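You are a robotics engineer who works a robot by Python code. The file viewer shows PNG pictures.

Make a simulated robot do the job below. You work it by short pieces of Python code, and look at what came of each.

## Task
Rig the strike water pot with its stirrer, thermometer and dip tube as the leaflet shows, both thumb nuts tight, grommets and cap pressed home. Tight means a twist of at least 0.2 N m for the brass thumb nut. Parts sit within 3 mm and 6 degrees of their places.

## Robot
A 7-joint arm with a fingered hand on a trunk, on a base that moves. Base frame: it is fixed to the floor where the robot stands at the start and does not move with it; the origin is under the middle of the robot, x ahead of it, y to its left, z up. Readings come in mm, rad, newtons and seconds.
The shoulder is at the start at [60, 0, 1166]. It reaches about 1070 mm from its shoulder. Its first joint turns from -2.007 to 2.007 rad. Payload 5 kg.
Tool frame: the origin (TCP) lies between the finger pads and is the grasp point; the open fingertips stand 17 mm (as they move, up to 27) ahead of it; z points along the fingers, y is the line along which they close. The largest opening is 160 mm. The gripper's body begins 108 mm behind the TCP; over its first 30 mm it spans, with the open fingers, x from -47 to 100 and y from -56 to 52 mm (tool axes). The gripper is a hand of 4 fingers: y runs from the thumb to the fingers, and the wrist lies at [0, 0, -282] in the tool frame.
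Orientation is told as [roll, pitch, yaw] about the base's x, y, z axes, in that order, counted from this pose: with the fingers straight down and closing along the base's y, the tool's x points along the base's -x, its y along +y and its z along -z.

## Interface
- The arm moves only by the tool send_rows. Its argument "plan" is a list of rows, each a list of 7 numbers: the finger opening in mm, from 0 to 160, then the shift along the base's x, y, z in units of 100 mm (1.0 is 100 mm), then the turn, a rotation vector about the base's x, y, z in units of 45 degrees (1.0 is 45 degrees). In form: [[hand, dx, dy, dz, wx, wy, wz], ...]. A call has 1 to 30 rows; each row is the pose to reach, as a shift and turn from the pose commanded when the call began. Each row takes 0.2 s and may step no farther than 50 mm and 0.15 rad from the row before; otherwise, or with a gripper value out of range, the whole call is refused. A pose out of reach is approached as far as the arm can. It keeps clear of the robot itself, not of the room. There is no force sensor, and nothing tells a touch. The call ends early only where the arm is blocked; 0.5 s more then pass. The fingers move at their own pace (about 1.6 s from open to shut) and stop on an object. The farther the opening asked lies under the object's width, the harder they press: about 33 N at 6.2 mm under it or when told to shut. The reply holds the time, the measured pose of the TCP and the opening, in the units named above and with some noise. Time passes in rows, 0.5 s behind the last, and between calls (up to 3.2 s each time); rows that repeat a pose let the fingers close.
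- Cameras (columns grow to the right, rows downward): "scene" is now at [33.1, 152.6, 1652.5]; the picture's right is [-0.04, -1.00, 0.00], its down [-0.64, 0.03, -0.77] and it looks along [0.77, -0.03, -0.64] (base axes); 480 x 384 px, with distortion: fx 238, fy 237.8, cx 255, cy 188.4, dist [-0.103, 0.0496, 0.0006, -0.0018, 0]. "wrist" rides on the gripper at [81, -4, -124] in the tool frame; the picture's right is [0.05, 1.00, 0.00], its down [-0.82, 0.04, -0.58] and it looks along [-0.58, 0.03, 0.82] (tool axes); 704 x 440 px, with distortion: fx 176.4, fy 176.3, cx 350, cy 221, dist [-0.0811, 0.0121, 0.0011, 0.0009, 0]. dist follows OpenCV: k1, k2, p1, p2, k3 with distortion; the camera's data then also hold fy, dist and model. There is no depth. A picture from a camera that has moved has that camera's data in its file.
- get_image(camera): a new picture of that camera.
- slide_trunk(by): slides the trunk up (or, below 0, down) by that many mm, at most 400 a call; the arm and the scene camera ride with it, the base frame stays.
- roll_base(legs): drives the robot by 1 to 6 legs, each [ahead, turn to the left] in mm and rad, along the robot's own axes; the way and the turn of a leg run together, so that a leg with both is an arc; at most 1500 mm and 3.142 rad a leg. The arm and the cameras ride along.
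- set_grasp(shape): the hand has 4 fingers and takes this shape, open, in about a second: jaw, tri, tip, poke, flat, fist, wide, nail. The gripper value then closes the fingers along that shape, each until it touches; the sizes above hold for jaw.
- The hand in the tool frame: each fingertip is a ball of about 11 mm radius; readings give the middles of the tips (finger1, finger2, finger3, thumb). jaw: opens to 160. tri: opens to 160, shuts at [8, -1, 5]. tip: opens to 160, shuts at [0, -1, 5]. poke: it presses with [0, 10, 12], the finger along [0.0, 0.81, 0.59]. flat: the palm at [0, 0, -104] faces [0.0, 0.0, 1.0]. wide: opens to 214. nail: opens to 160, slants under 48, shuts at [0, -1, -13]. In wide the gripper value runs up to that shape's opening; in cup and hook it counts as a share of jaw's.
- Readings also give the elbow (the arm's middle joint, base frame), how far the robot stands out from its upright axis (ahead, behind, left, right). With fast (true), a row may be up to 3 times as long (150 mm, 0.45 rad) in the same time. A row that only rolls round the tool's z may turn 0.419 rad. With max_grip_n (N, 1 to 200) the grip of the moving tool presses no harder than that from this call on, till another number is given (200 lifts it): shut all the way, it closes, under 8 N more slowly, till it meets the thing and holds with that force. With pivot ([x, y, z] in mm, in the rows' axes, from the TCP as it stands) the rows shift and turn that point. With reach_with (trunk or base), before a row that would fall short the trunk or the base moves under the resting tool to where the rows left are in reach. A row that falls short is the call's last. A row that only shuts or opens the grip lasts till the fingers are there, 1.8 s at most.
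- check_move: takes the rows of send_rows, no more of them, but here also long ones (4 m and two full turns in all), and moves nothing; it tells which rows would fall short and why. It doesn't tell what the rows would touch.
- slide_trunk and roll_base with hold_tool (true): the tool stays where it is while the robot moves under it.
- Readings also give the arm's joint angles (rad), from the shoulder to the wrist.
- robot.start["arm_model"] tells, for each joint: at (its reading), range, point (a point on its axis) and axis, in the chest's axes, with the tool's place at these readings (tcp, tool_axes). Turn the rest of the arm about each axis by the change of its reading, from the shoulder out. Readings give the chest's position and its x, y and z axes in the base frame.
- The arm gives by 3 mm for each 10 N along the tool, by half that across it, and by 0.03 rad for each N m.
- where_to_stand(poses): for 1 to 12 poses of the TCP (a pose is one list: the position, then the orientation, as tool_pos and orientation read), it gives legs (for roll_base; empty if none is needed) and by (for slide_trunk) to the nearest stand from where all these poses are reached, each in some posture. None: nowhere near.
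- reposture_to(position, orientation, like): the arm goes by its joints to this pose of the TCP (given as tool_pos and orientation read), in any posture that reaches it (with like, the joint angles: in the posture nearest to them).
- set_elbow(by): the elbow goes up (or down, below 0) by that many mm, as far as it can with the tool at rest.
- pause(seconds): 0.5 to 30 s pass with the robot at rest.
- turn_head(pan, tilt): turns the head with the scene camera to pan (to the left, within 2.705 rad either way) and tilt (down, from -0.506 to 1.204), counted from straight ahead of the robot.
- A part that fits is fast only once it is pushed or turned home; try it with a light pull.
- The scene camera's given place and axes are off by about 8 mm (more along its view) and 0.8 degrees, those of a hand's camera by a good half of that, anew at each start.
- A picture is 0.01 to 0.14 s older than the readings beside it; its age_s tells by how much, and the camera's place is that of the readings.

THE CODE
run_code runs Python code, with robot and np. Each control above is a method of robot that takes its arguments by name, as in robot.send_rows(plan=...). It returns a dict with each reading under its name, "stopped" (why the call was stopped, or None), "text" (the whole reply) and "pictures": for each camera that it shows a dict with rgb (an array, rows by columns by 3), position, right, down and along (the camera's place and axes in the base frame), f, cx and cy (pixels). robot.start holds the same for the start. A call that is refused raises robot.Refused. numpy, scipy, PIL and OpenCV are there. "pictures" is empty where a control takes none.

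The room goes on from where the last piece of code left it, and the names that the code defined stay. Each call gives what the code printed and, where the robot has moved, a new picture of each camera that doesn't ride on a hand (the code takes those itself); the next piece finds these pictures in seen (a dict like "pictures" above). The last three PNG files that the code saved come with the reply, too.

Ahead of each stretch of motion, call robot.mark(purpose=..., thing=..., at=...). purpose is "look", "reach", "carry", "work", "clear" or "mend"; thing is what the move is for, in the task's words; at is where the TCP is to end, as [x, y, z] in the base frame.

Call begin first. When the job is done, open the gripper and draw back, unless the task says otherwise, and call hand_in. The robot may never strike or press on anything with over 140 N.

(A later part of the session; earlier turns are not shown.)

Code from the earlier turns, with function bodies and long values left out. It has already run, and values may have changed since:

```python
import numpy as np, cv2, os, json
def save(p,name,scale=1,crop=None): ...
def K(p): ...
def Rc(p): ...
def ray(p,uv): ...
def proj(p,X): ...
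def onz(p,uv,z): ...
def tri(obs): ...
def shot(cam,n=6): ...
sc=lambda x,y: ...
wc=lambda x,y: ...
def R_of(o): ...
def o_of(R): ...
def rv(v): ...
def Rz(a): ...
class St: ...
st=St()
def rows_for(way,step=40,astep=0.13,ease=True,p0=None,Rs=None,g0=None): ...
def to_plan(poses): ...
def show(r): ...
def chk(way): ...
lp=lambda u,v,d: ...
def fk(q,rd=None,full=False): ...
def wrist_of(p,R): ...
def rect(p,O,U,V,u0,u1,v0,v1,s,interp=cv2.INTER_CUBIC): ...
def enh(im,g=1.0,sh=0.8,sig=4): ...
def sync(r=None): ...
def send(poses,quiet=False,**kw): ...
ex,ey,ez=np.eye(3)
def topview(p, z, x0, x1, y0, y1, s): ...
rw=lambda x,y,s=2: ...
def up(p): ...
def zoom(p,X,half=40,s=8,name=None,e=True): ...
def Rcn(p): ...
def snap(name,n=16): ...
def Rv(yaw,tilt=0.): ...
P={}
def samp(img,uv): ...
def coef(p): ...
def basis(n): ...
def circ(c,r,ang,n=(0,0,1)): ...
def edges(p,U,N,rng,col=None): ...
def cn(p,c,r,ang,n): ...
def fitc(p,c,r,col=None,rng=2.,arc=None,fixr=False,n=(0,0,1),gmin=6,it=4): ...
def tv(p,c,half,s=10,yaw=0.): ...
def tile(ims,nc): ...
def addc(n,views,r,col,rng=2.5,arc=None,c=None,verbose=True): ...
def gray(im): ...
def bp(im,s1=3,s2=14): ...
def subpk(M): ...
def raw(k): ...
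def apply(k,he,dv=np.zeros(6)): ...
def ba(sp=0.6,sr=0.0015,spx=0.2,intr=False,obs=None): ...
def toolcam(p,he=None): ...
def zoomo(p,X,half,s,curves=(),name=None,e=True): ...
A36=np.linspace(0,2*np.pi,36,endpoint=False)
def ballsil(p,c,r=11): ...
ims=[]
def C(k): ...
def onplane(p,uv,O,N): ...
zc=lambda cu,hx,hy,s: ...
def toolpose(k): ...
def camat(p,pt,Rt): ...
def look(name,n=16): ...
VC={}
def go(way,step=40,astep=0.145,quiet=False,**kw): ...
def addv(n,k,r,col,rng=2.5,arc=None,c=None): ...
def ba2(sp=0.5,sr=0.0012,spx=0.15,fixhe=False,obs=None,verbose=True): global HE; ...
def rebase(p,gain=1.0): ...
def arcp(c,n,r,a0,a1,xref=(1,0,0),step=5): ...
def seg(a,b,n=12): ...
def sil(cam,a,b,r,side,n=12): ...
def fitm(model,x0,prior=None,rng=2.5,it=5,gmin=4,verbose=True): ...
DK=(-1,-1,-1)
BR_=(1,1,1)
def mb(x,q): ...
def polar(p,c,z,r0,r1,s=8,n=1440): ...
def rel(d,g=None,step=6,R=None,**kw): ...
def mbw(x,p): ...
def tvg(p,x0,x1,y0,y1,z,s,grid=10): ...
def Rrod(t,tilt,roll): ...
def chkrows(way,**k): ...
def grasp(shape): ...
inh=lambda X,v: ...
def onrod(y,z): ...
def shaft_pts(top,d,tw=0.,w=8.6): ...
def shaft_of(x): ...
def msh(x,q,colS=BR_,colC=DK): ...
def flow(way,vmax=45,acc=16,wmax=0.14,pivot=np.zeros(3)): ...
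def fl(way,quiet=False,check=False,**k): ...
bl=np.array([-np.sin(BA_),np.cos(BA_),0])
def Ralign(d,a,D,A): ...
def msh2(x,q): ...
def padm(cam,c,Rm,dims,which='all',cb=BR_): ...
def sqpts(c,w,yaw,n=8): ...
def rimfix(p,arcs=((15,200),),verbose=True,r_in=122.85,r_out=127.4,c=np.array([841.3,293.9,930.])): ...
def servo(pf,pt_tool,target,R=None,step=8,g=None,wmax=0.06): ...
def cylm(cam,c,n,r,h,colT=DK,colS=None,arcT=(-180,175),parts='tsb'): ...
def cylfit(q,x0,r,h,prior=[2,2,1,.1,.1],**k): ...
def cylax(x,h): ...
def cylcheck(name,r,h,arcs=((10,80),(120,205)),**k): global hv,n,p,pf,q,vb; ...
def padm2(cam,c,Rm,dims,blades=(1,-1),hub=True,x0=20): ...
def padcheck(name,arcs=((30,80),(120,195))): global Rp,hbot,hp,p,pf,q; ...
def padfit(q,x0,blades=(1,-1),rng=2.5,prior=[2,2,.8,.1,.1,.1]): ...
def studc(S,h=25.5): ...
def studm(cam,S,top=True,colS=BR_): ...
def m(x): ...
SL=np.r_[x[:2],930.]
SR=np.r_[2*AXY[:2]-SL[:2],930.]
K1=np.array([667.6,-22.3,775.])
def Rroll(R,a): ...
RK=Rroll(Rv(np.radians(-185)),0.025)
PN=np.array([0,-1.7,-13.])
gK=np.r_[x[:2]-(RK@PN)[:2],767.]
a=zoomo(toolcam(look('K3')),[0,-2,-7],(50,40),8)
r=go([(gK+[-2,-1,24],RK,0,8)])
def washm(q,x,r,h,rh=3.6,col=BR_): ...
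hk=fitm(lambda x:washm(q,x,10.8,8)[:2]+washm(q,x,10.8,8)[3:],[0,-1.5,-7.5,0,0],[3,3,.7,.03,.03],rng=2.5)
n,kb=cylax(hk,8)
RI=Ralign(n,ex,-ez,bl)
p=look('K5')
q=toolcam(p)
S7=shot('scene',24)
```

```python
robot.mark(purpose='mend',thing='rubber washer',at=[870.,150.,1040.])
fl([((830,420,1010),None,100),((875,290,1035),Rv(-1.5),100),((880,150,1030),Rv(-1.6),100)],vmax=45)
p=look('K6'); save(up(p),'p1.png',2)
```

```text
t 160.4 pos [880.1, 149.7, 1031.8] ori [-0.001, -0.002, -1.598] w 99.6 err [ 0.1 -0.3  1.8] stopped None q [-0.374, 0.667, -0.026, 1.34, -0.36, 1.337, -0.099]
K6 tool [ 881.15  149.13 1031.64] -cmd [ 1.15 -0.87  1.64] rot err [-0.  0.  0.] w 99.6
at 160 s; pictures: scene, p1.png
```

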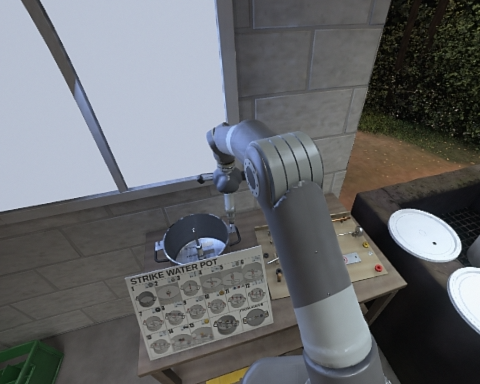

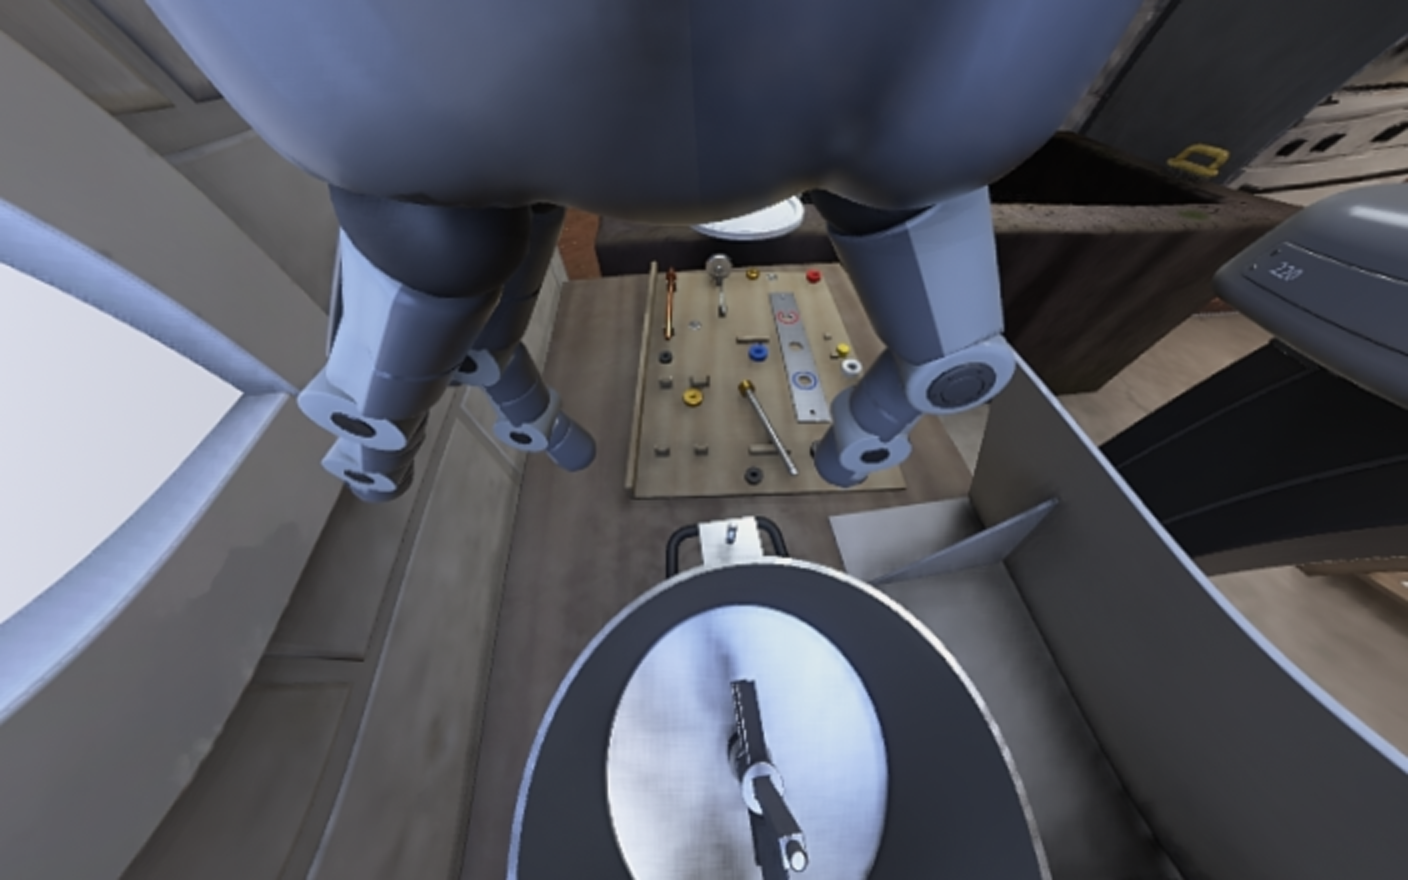

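```python
K1=onz(p,rw(753,475),775); print(K1,onz(p,rw(794,471),780))
RK=Rv(np.radians(-108))
fl([((860,60,960),RK,32),((K1[0]+2,K1[1]+2,860),RK,32),((K1[0]+1.6,K1[1]-0.5,795),RK,32)],vmax=40,check=True)
p=look('K7'); print(st.last['fingertips'])
def blkfit(p,K):
    return fitm(lambda x:[(p,arcp(np.r_[x[:2],775],-ez,x[2],90,270,p['position']-K,6),BR_,np.r_[x[:2],775]),(p,arcp(np.r_[x[:2],775-x[3]],-ez,x[2],-70,70,p['position']-K,6),BR_,np.r_[x[:2],771])],[*K[:2],10.8,8],[5,5,.5,2],rng=3.5,it=6)
x=blkfit(p,K1); K1=np.r_[x[:2],775]
zoomo(p,K1,(90,60),7,fitm.X,'p1.png');
```

```text
[824.68  20.91 775.  ] [774.03  16.81 780.  ]
t 162.6 pos [825.9, 20.3, 794.9] ori [-0.003, -0.001, -1.887] w 32.4 err [-0.38 -0.11 -0.1 ] stopped None q [-0.208, 0.871, -0.061, 1.695, -0.089, 0.677, 0.141]
K7 tool [825.51  20.3  794.6 ] -cmd [-0.77 -0.12 -0.4 ] rot err [-0.  0. -0.] w 32.4
[[31.2, 122.5, -13.4], [0.0, 25.8, -11.6], [-29.6, 123.7, -15.1], [-0.4, -28.5, -14.0]]
x [824.607, 19.37, 10.966, 7.861] sd [0.06, 0.13, 0.08, 0.5]
  res ['0.03/0.09(31/31)', '-0.00/0.10(24/24)']
at 163 s; pictures: scene, p1.png
```

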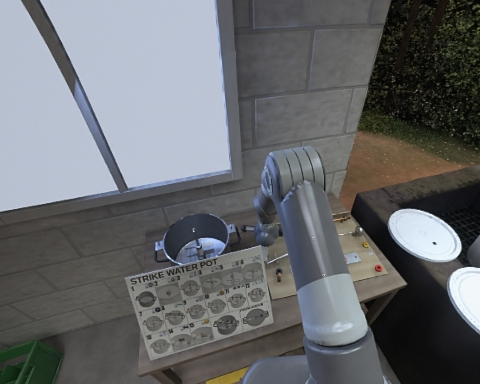

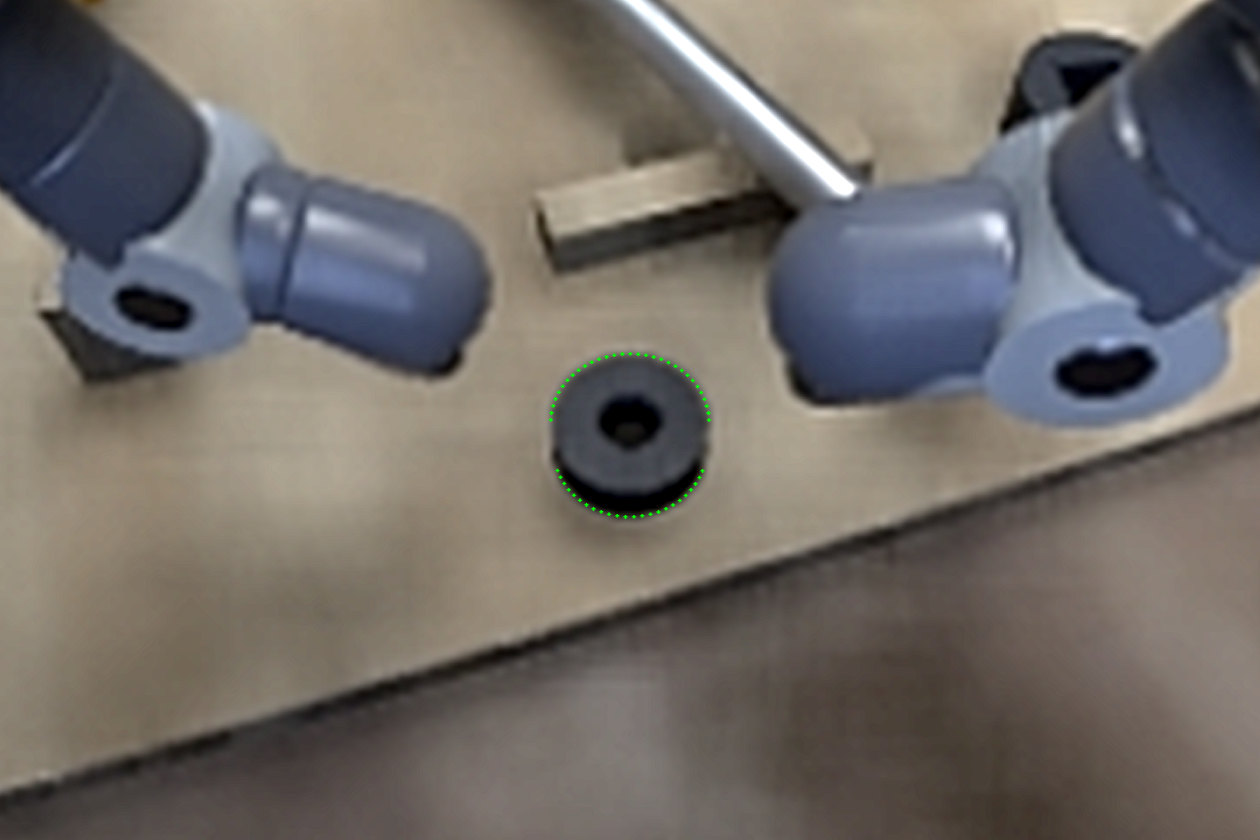

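```python
RK=Rv(np.radians(-110)); rebase(p,0.7)
gK=np.r_[K1[:2]-(RK@PN)[:2],763.5]; print(gK)
go([(gK+[0,0,10],RK,29,11),(gK,RK,29,2.5)]); print(st.last['fingertips'])
p=look('K8'); zoomo(p,K1,(70,40),10,[circ(K1,10.9,A36)],'p1.png');
```

```text
[826.2   18.79 763.5 ]
t 164.3 pos [826.6, 17.6, 767.4] ori [-0.002, -0.002, -1.919] w 29.3 err [ 0.4  -1.19  3.9 ] stopped None q [-0.206, 0.932, -0.065, 1.67, -0.065, 0.634, 0.173]
[[29.8, 124.3, -14.4], [-0.2, 24.6, -12.7], [-29.6, 123.7, -15.1], [-0.2, -27.3, -13.8]]
K8 tool [826.8   17.36 766.39] -cmd [ 0.59 -1.43  2.89] rot err [-0.  0. -0.] w 29.3
at 164 s; pictures: scene, p1.png
```

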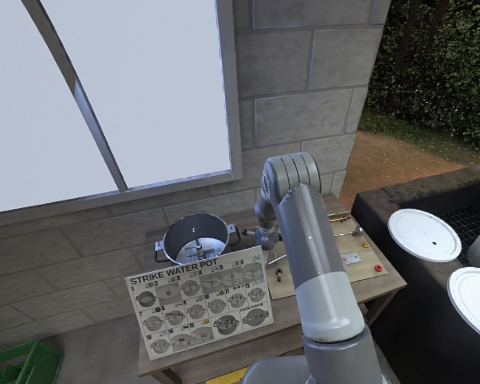

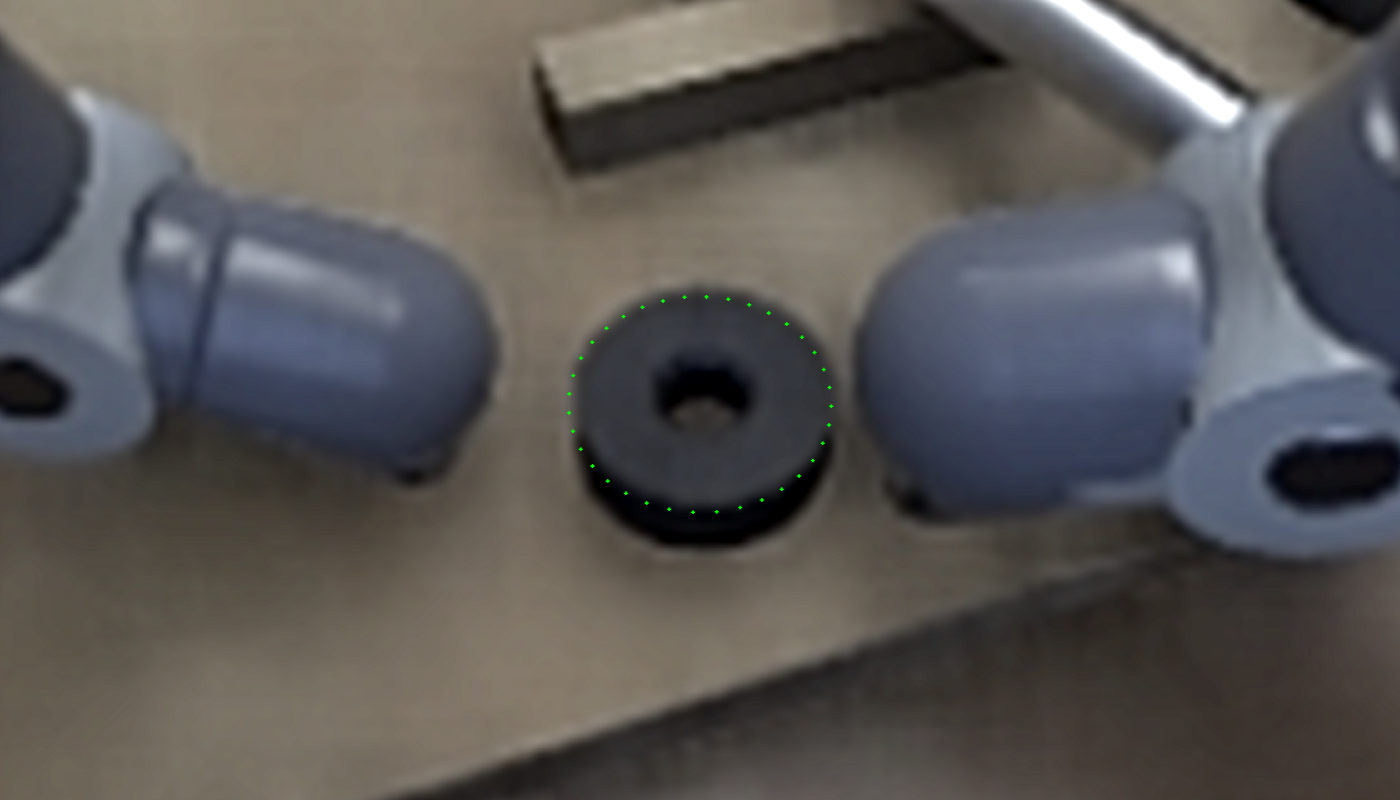

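```python
g0=st.p-RK[:,1]*1.2
send([(g0,RK,29),(g0,RK,0),(g0,RK,0),(g0+[0,0,5],RK,0),(g0+[0,0,11],RK,0),(g0+[0,0,17],RK,0)],max_grip_n=11); print(st.last['fingertips'])
pa=look('K9'); a=zoomo(toolcam(pa),[0,-2,-7],(35,28),11)
r=robot.pause(seconds=2.5); st.last=r; print(r['fingertips'])
p=look('K10'); q=toolcam(p); b=zoomo(q,[0,-2,-7],(35,28),11)
save(tile([a,b],2),'p1.png')
for qq in (toolcam(pa),q): hk=fitm(lambda x:washm(qq,x,10.8,8)[:2]+washm(qq,x,10.8,8)[3:],[0,-1.5,-7.5,0,0],[3,3,.7,.03,.03],rng=2.5)
```

```text
t 166.0 pos [825.3, 21.6, 781.4] ori [-0.002, -0.002, -1.919] w 13.4 err [0.22 2.4  0.9 ] stopped None q [-0.211, 0.895, -0.066, 1.688, -0.07, 0.653, 0.171]
[[29.9, 107.9, -2.1], [-0.1, 16.1, -12.2], [-29.2, 111.5, -5.0], [-0.1, -21.2, -13.0]]
K9 tool [826.05  20.04 781.94] -cmd [0.98 0.84 1.44] rot err [-0.  0.  0.] w 13.4
[[29.6, 108.3, -1.2], [-0.1, 16.1, -12.2], [-29.5, 97.9, 4.0], [-0.1, -21.2, -13.0]]
K10 tool [826.07  20.03 781.9 ] -cmd [1.   0.83 1.4 ] rot err [-0.  0.  0.] w 12.8
x [0.347, -2.422, -6.799, -0.045, 0.093] sd [0.26, 0.09, 0.42, 0.01, 0.02]
  res ['0.04/0.13(14/14)', '0.06/0.12(17/17)', '-0.06/0.27(16/16)']
x [0.476, -2.511, -6.814, -0.042, 0.099] sd [0.26, 0.09, 0.42, 0.01, 0.02]
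  res ['0.00/0.15(14/14)', '0.06/0.11(17/17)', '-0.05/0.30(16/16)']
at 168 s; pictures: scene, p1.png
```

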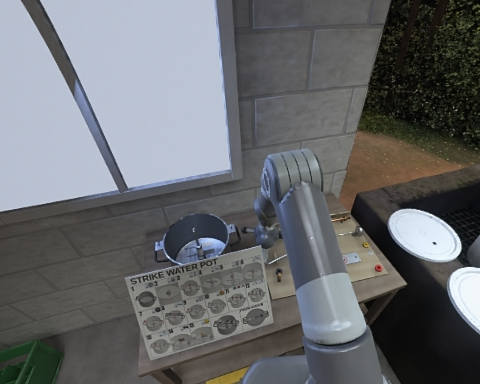

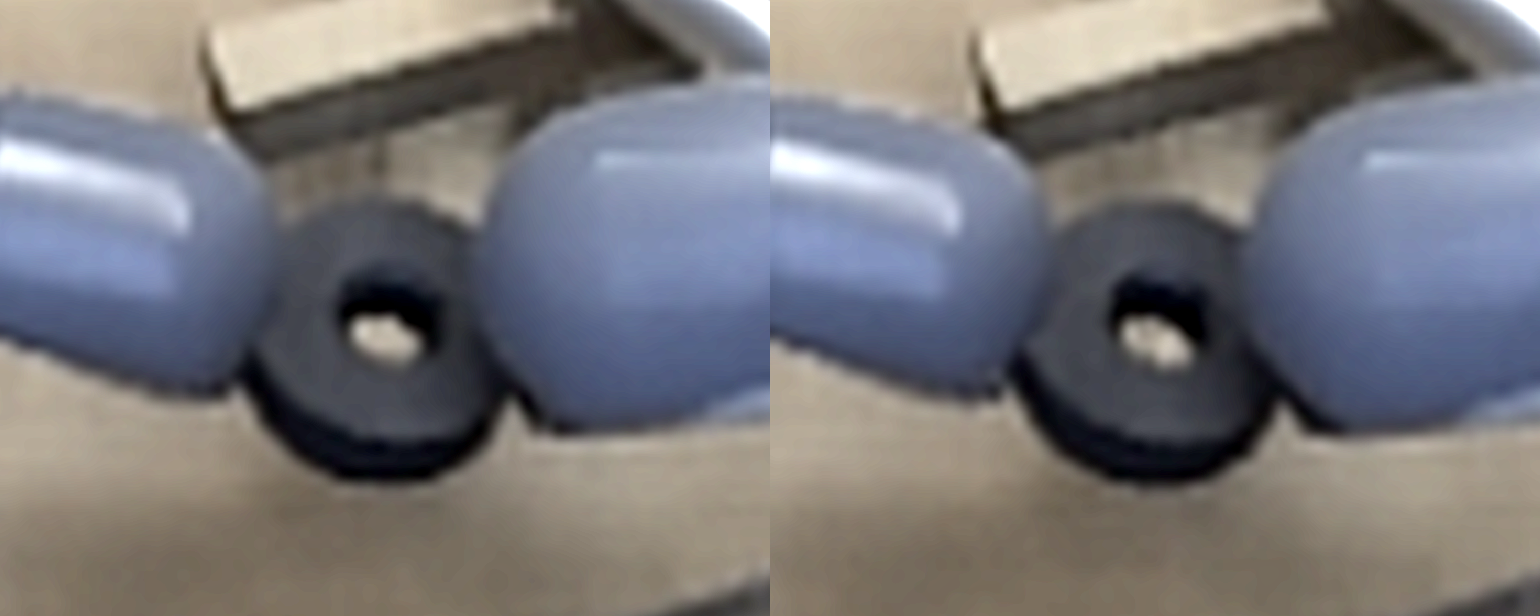

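```python
def washm(q,x,r,h,rh=3.7,col=BR_):
    c=x[:3]; n=np.array([x[3],x[4],1.]); n/=np.linalg.norm(n)
    return [(q,arcp(c,n,r,140,215,ex,6),col,c),(q,arcp(c+n*h,n,r,-55,60,ex,6),col,c),(q,arcp(c,n,r,-40,60,ex,6),DK,c),(q,arcp(c,n,rh+.4,110,250,ex,15),BR_,c),(q,arcp(c+n*h,n,rh,140,220,ex,15),DK,c+n*h)]
hk=fitm(lambda x:washm(q,x,10.8,8),hk,[3,3,.7,.2,.2],rng=2)
save(zoomo(q,[0,-2,-7],(30,25),14,fitm.X),'p1.png')
robot.mark(purpose='carry',thing='rubber washer',at=[864.,156.,940.])
n,kb=cylax(hk,8); RI=Ralign(n+0.25*ez,ex,-ez,bl); print(kb,o_of(RI))
fl([((828,22,860),None,None),((845,50,960),RI,None),((860,125,985),RI,None),(SR+[0,0,40],RI,None)],pivot=kb,vmax=40,acc=12,check=True)
p=look('K11'); q=toolcam(p); print(st.last['fingertips']); save(up(p),'p2.png',2)
save(zoomo(q,[0,-2,5],(35,35),12,[inh(np.vstack(studc(SR,28)),p)]+[(f[1],(255,0,0)) for f in washm(q,hk,10.8,8)]),'p3.png')
```

```text
x [0.348, -2.573, -6.565, -0.066, 0.144] sd [0.25, 0.07, 0.4, 0.01, 0.02]
  res ['0.15/0.11(13/13)', '-0.05/0.12(20/20)', '0.01/0.15(17/17)', '-0.18/0.07(5/10)', '-0.46/0.19(6/6)']
[-0.17 -1.43  1.34] [-0.11  0.05 -1.4 ]
t 171.0 pos [866.2, 156.2, 972.6] ori [-0.12, 0.047, -1.404] w 12.8 err [ 0.66 -0.26  1.43] stopped None q [-0.309, 0.785, 0.065, 1.302, -0.379, 1.384, -0.311]
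K11 tool [866.02 156.21 972.28] -cmd [ 0.48 -0.25  1.11] rot err [-0.01  0.   -0.  ] w 12.8
[[29.6, 108.3, -1.2], [-0.1, 16.1, -12.2], [-30.1, 95.8, 4.1], [-0.1, -21.2, -13.0]]
at 171 s; pictures: scene, p1.png, p2.png, p3.png
```

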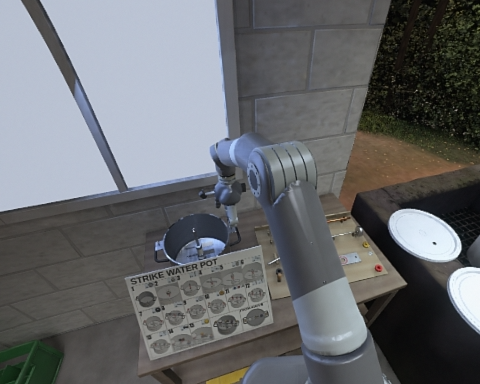

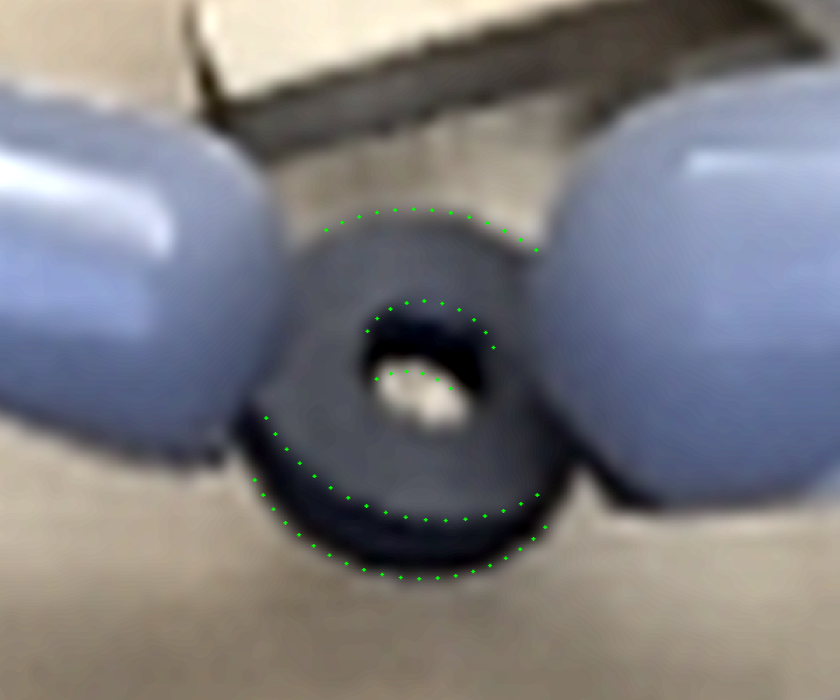

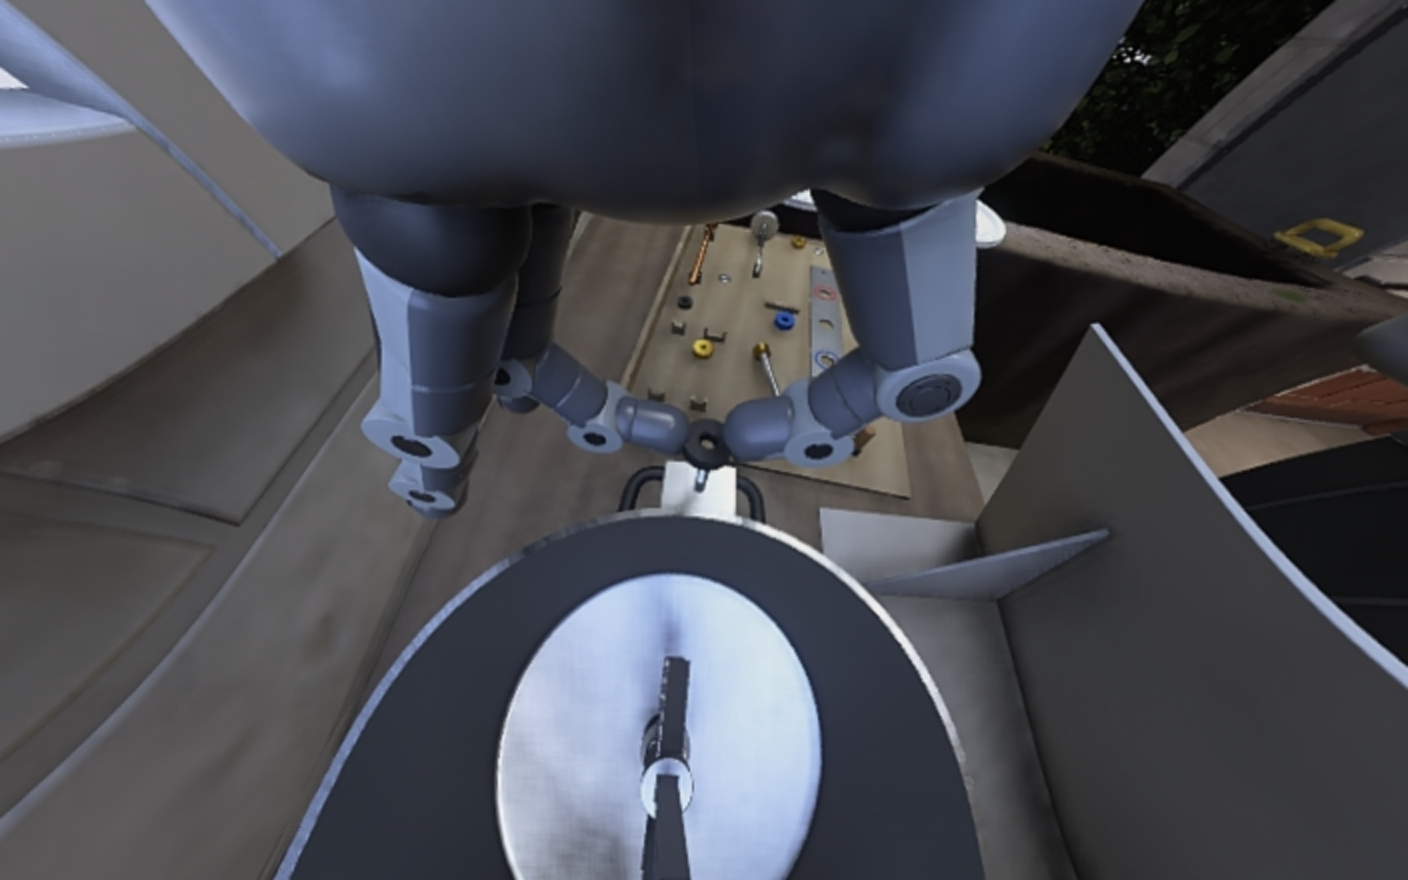

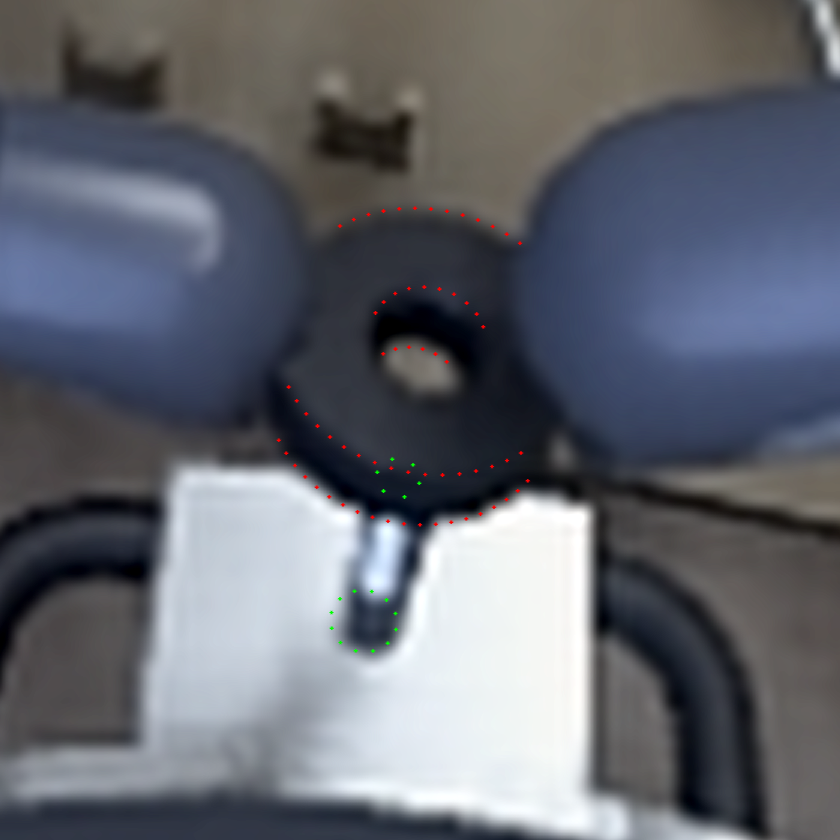

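```python
print(st.p,o_of(st.R),st.g, hk,kb,n)
print({k:np.round(v,1).tolist() for k,v in P.items()})
```

```text
[865.54 156.46 971.17] [-0.11  0.05 -1.4 ] 0 [ 0.35 -2.57 -6.57 -0.07  0.14] [-0.17 -1.43  1.34] [-0.06  0.14  0.99]
{'blue': [740.1, -145.6, 773.3], 'red': [748.9, -301.3, 773.3], 'mid': [749.2, -223.2, 764.7], 'hR': [756.8, -364.9, 762.9], 'hL': [742.2, -83.0, 765.5], 'w1': [913.1, -279.6, 769.3], 'w2': [764.2, -441.0, 768.5], 'nut1': [913.4, -102.1, 773.8], 'nut2': [809.7, -437.0, 774.2], 'gblue': [813.7, -197.8, 773.5], 'pad1': [867.4, -23.4, 783.1], 'pad2': [874.6, -195.8, 783.1], 'blk2': [961.9, -192.1, 768.3], 'crank': [736.2, -18.2, 779.0], 'studRb': [870.0, 156.5, 925.2], 'bearing': [681.5, -363.0, 806.9], 'gred': [685.5, -431.9, 771.7], 'sleeve': [688.8, -287.0, 802.8], 'cap': [668.2, -214.1, 780.5], 'bush': [664.7, -169.7, 783.0], 'blk1': [674.5, -16.1, 766.7], 'L460_130': [644.2, 326.2, 1008.8], 'L570_130': [649.8, 289.3, 1009.1], 'L680_130': [655.4, 252.6, 1009.4], 'L460_225': [628.3, 323.8, 981.1], 'L570_225': [633.9, 286.9, 981.4], 'L680_225': [639.7, 250.1, 981.5], 'L460_320': [612.6, 321.4, 953.4], 'L570_320': [618.2, 284.4, 953.7], 'L680_320': [623.9, 247.9, 954.1], 'L790_320': [629.6, 211.2, 954.4], 'L900_320': [635.1, 174.7, 954.8], 'L1010_320': [640.7, 138.3, 955.1], 'L1120_320': [646.4, 102.0, 955.4], 'L130_415': [579.6, 429.8, 924.4], 'L240_415': [585.5, 392.8, 924.8], 'L350_415': [590.9, 355.7, 925.5], 'L460_415': [596.7, 318.8, 925.8], 'L570_415': [602.6, 282.2, 926.1], 'L680_415': [608.2, 245.4, 926.4], 'L790_415': [613.7, 208.9, 926.7], 'L900_415': [619.4, 172.6, 927.2], 'L1010_415': [625.2, 135.9, 927.5], 'L1120_415': [630.8, 99.6, 927.8], 'L130_510': [563.9, 426.9, 897.2], 'L240_510': [569.6, 390.3, 896.9], 'L350_510': [575.3, 353.3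, 897.7], 'L460_510': [581.0, 316.4, 898.0], 'L570_510': [586.9, 279.8, 898.5], 'L680_510': [592.5, 243.2, 898.6], 'L790_510': [598.2, 206.5, 899.2], 'L900_510': [603.8, 170.3, 899.8], 'L1010_510': [609.5, 133.6, 900.1], 'L1120_510': [615.3, 97.4, 900.3], 'L240_605': [554.0, 387.7, 869.5], 'L460_605': [565.5, 314.1, 870.4], 'L680_605': [576.9, 240.9, 871.1], 'L790_605': [582.6, 204.1, 871.9], 'L900_605': [588.4, 168.1, 872.2], 'L1010_605': [594.0, 131.6, 872.6], 'L1120_605': [599.7, 95.3, 873.1], 'L130_700': [532.3, 422.2, 841.2], 'L240_700': [538.4, 384.9, 842.2], 'L350_700': [544.1, 348.3, 842.9], 'L460_700': [549.7, 311.5, 843.5], 'L570_700': [555.8, 275.0, 843.1], 'L680_700': [561.3, 238.5, 843.9], 'L790_700': [567.1, 201.7, 845.0], 'L900_700': [572.5, 165.7, 845.2], 'L240_795': [522.7, 382.5, 814.9], 'L350_795': [528.4, 345.9, 815.3], 'L460_795': [534.3, 309.0, 815.7], 'L570_795': [540.0, 272.1, 816.4], 'L680_795': [545.8, 236.1, 816.4], 'L900_795': [557.0, 163.3, 817.8], 'L350_890': [512.9, 343.4, 788.0], 'L680_890': [530.4, 233.8, 789.0]}
at 171 s; pictures: none, as the robot has not moved
```

```python
p=look('K12')
save(up(p),'p1.png',2)
zoomo(p,SR+[0,0,30],(50,40),10,name='p2.png')
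print(p['tp'],o_of(p['tR']))
```

```text
K12 tool [866.02 156.21 972.28] -cmd [ 0.48 -0.25  1.11] rot err [-0.01  0.   -0.  ] w 12.8
[866.02 156.21 972.28] [-0.12  0.05 -1.4 ]
at 171 s; pictures: p1.png, p2.png
```

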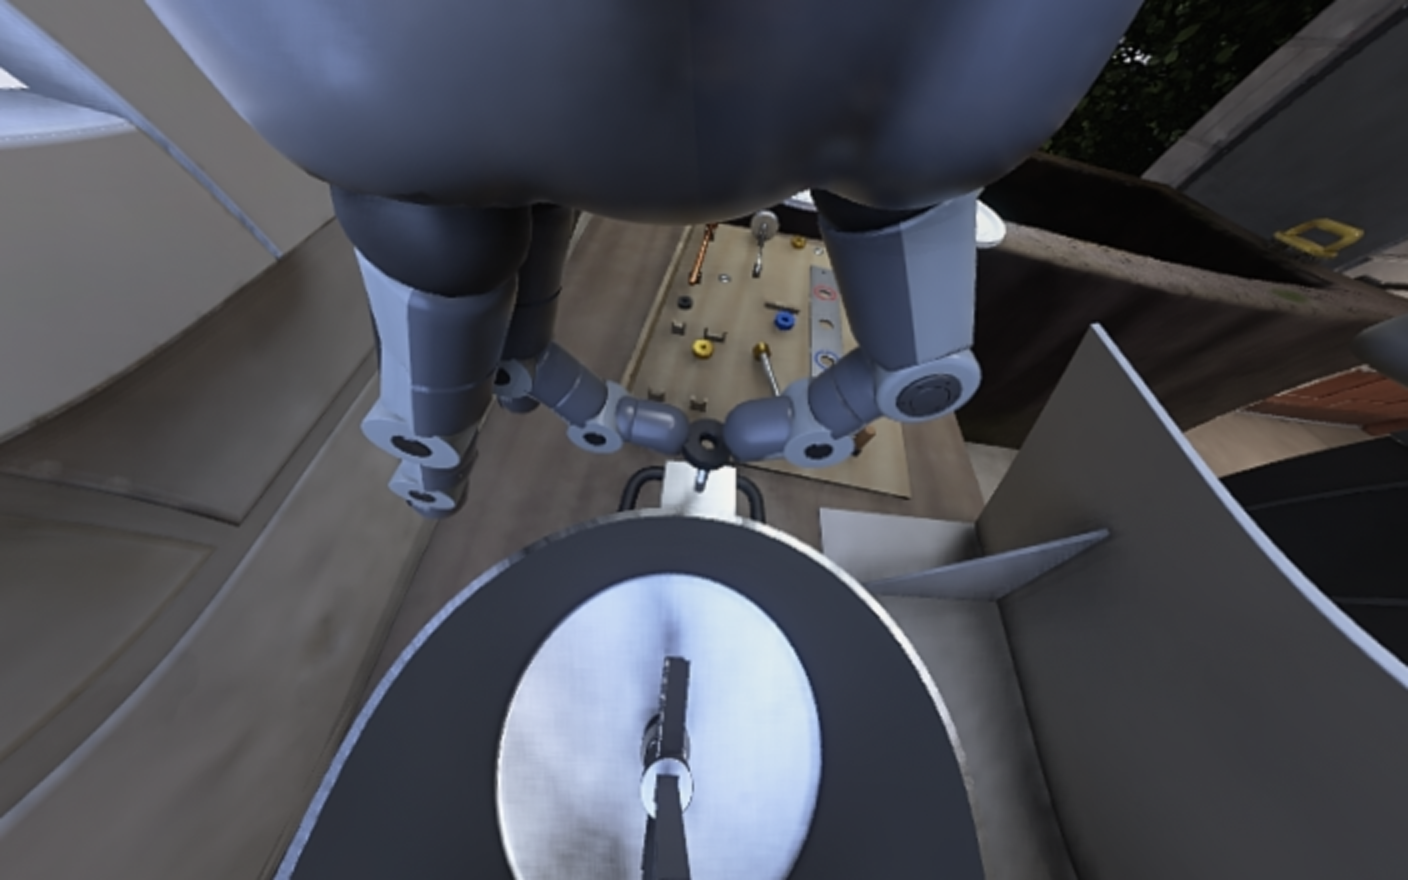

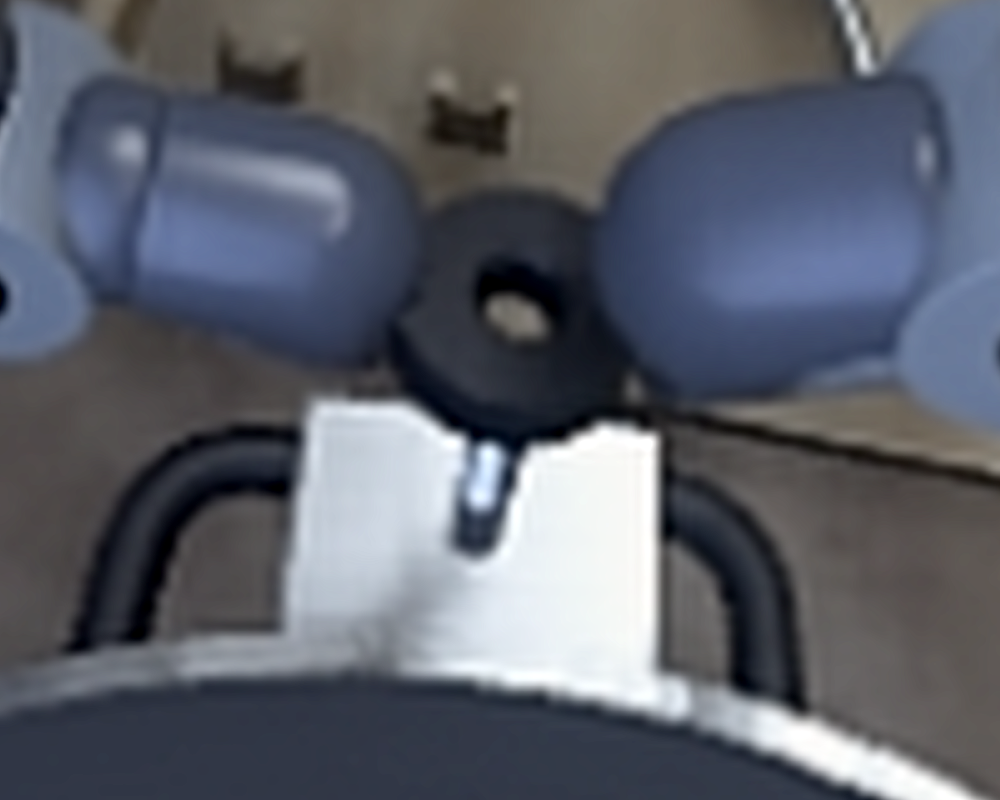

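```python
pf=rimfix(p,((205,255),(300,345)))
def m(x): return studm(pf,np.array([x[0],x[1],930.]),colS=BR_)
def m(x):
    S=np.array([x[0],x[1],930.]); 
    return [(pf,sil(pf,S+[0,0,2],S+[0,0,13],x[2],s_,8),BR_,S+[0,0,8]) for s_ in(1,-1)]+[(pf,arcp(S,ez,x[2],-60,60,pf['position']-S,20),BR_,S+[0,0,6])]
xs=fitm(m,[SR[0],SR[1],2.9],[2,2,.3],rng=1.5)
q=toolcam(p)
hk2=fitm(lambda x:washm(q,x,10.8,8),hk,[1,1,.5,.05,.05],rng=1.5)
n,kb=cylax(hk2,8)
W=pf['tp']+pf['tR']@kb
print('washer bottom',W,'axis',pf['tR']@n,'kb',kb)
a=zoomo(pf,SR+[0,0,24],(25,25),16,curves=studc(np.array([xs[0],xs[1],930.]),28))
b=zoomo(q,hk2[:3],(25,25),16,curves=fitm.X)
save(tile([a,b],2),'p2.png')
```

```text
x [-0.787, -0.045, 0.19, -0.014] sd [0.05, 0.14, 0.18, 0.04]
  res ['0.08/0.12(17/17)', '-0.07/0.08(17/17)', '-0.06/0.12(15/16)', '0.10/0.16(10/16)']
x [864.102, 156.351, 2.889] sd [0.07, 0.17, 0.07]
  res ['0.01/0.08(8/8)', '-0.08/0.25(8/8)', '-0.01/0.12(7/7)']
x [0.526, -2.763, -6.38, -0.097, 0.182] sd [0.22, 0.08, 0.35, 0.01, 0.02]
  res ['0.08/0.08(13/13)', '0.01/0.33(20/20)', '0.03/0.35(15/17)', '0.33/0.57(6/10)', '-0.39/0.20(6/6)']
washer bottom [865.35 155.83 970.79] axis [ 0.07 -0.04 -1.  ] kb [-0.23 -1.34  1.46]
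at 171 s; pictures: p2.png
```

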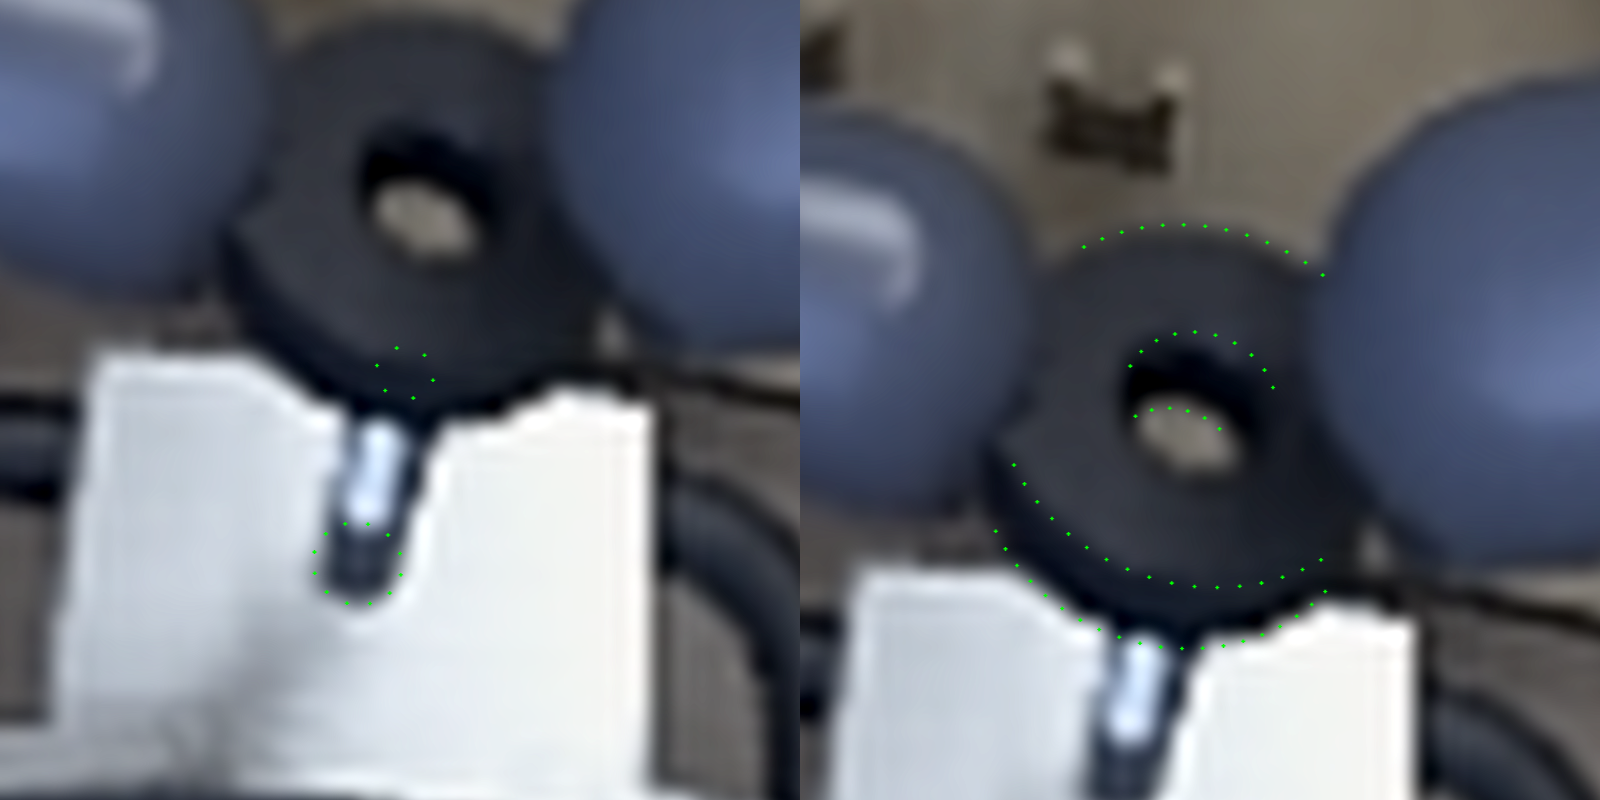

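```python
SR=np.array([864.1,156.35,930.])
robot.mark(purpose='carry',thing='rubber washer onto right stud',at=[864,156,945])
servo(pf,kb,[SR[0],SR[1],960],step=6)
p=look('K13'); pf=rimfix(p,((205,255),(300,345))); W=pf['tp']+pf['tR']@kb; print(W)
a=zoomo(pf,SR+[0,0,24],(25,25),16,curves=studc(SR,28))
b=zoomo(pf,SR+[0,0,24],(25,25),16)
save(tile([a,b],2),'p2.png')
```

```text
t 171.9 pos [864.1, 157.7, 962.4] ori [-0.116, 0.051, -1.402] w 12.8 err [-0.19  0.72  2.02] stopped None q [-0.307, 0.794, 0.066, 1.312, -0.368, 1.356, -0.3]
K13 tool [864.84 157.48 962.14] -cmd [0.56 0.51 1.76] rot err [-0.  0. -0.] w 12.8
x [-0.777, 0.303, 0.36, 0.016] sd [0.05, 0.14, 0.17, 0.04]
  res ['0.05/0.09(17/17)', '-0.10/0.16(17/17)', '-0.06/0.16(14/16)', '0.05/0.14(9/16)']
[864.17 156.77 960.48]
at 172 s; pictures: scene, p2.png
```

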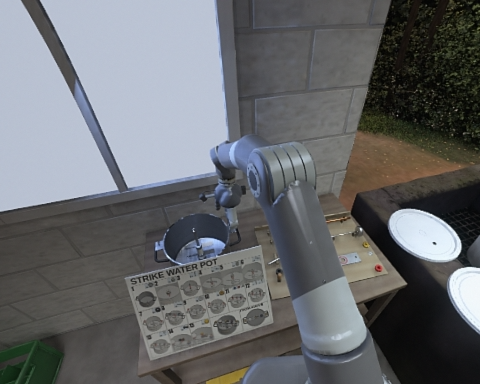

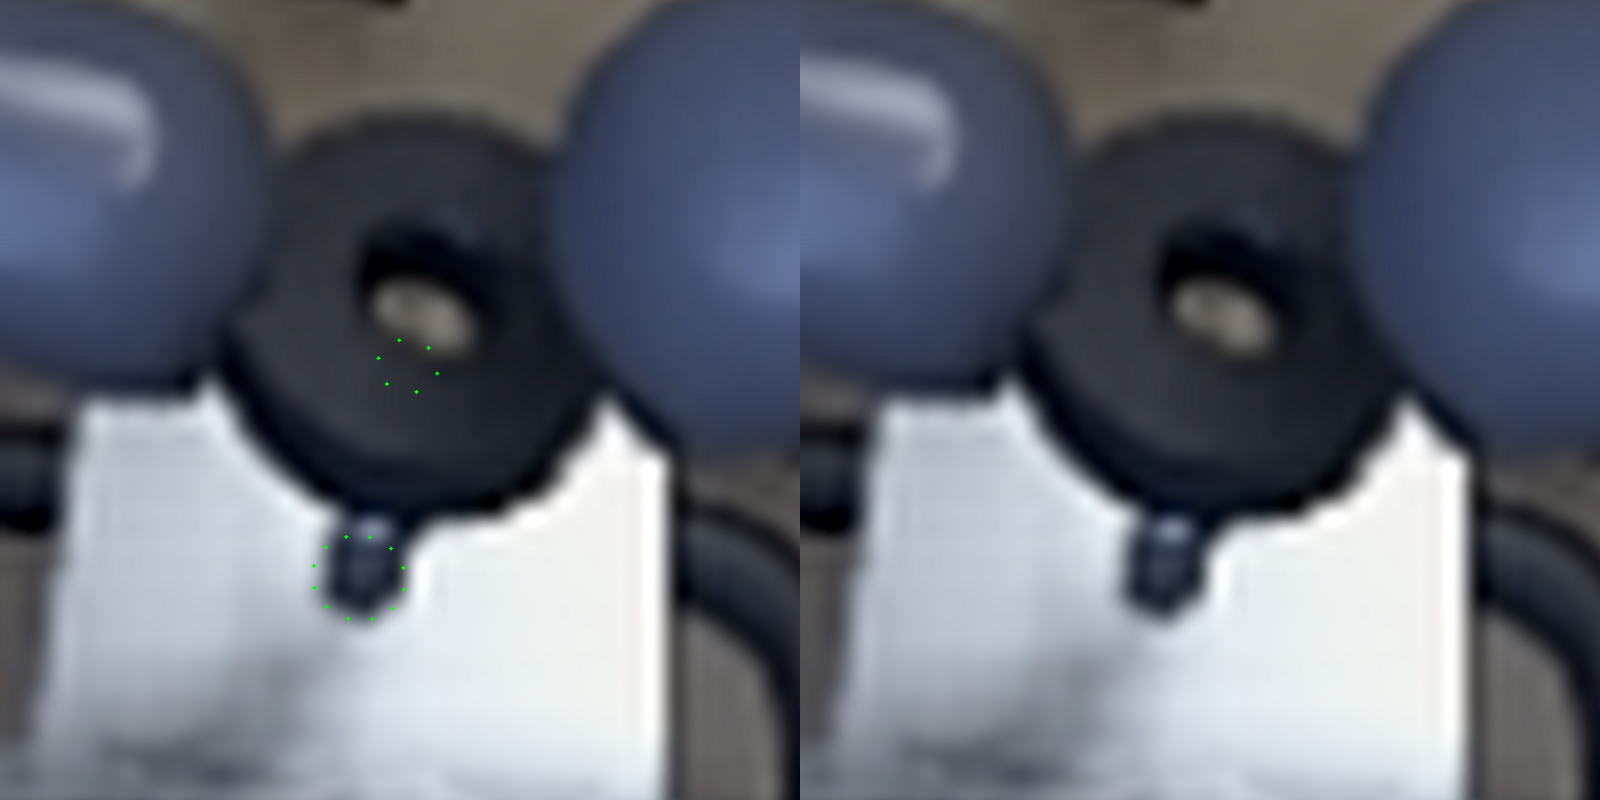

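```python
go([(st.p+[-0.1,-0.5,-8],None,None,4),(st.p+[-0.1,-0.5,-23],None,None,7.5)])
p=look('K14'); pf=rimfix(p,((205,255),(300,345))); W=pf['tp']+pf['tR']@kb; print(W)
a=zoomo(pf,SR+[0,0,15],(25,25),16,curves=studc(SR,28))
b=zoomo(pf,SR+[0,0,15],(100,100),4)
save(tile([a,b],2),'p2.png')
```

```text
t 173.3 pos [865.2, 156.5, 939.3] ori [-0.118, 0.049, -1.404] w 12.8 err [1.01 0.02 1.92] stopped None q [-0.305, 0.824, 0.068, 1.325, -0.354, 1.306, -0.284]
K14 tool [864.78 155.81 939.23] -cmd [ 0.59 -0.66  1.85] rot err [-0.  0. -0.] w 12.8
x [-0.755, -0.539, 0.27, 0.04] sd [0.05, 0.13, 0.15, 0.03]
  res ['0.03/0.08(17/17)', '-0.09/0.35(16/17)', '-0.01/0.15(14/16)', '0.11/0.15(9/16)']
[864.08 155.93 937.66]
at 173 s; pictures: scene, p2.png
```

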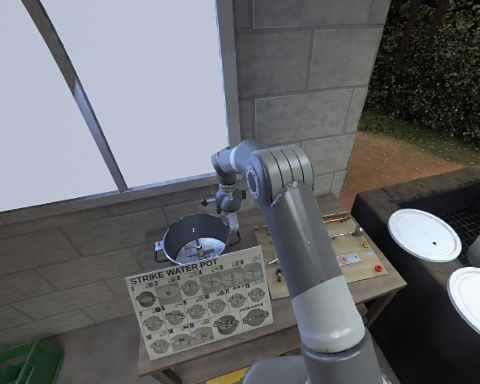

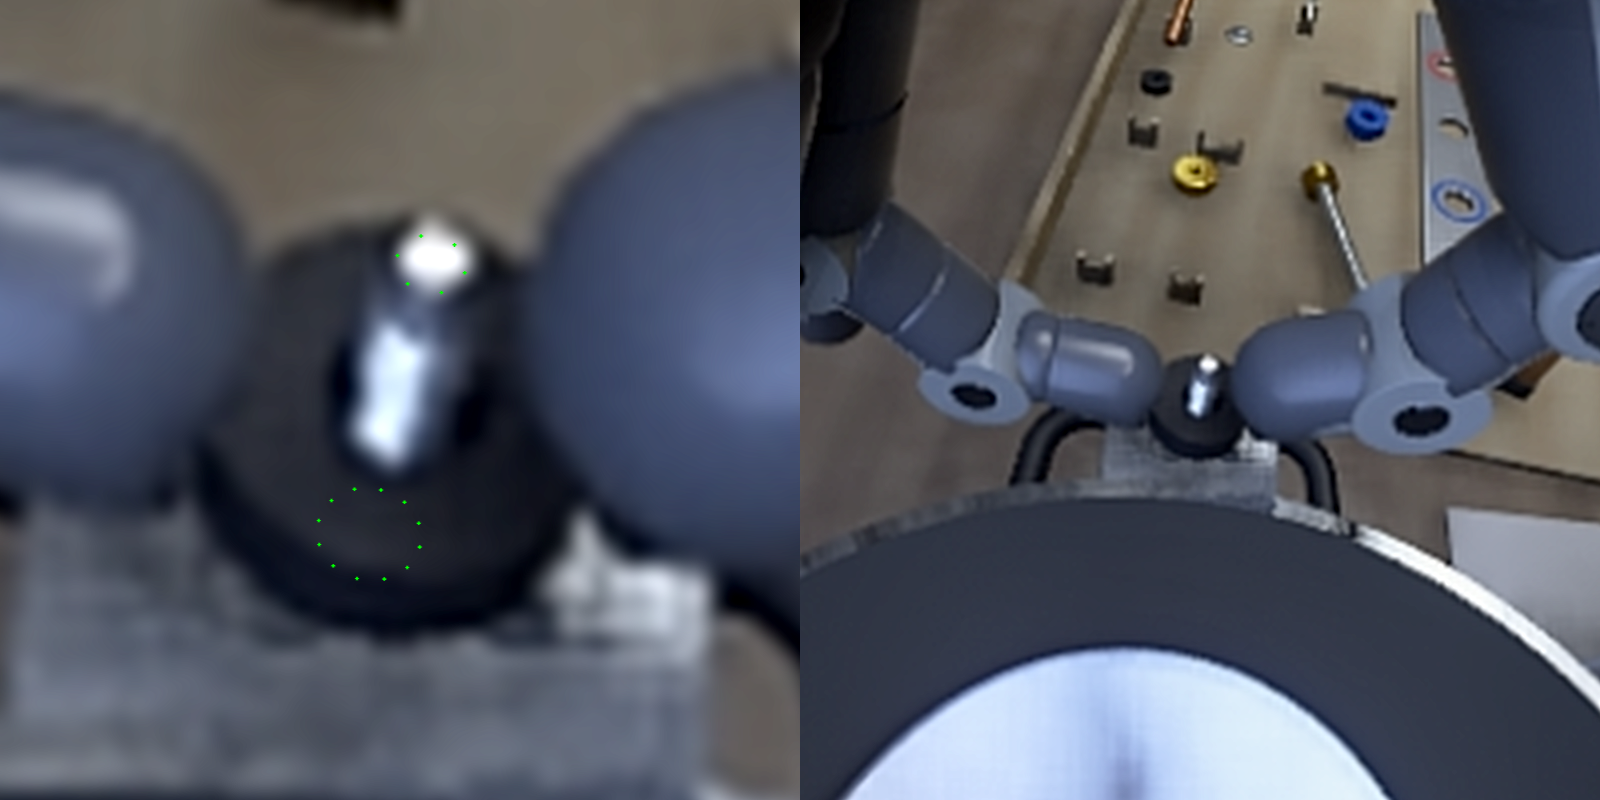

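```python
for pp,R,g,r in st.log[-22:]:
    ft=r['fingertips']; Rm=R_of(r['orientation']); 
    print(r['clock'],r['shape'],g,r['width'],{k:np.round((np.array(v)-np.array(r['tool_pos']))@Rm,0).tolist() for k,v in ft.items()})
print(list(VC.keys()))
ims=[tvg(VC[k],900,1000,-260,-130,775,5) for k in ['K1','K6','K14','K12']]
save(tile(ims,2),'p1.png')
```

```text
Traceback (most recent call last):
  File "code99", line 3, in <module>
    print(r['clock'],r['shape'],g,r['width'],{k:np.round((np.array(v)-np.array(r['tool_pos']))@Rm,0).tolist() for k,v in ft.items()})
                                                                                                                         ^^^^^^^^
AttributeError: 'list' object has no attribute 'items'
at 173 s; pictures: none, as the robot has not moved
```

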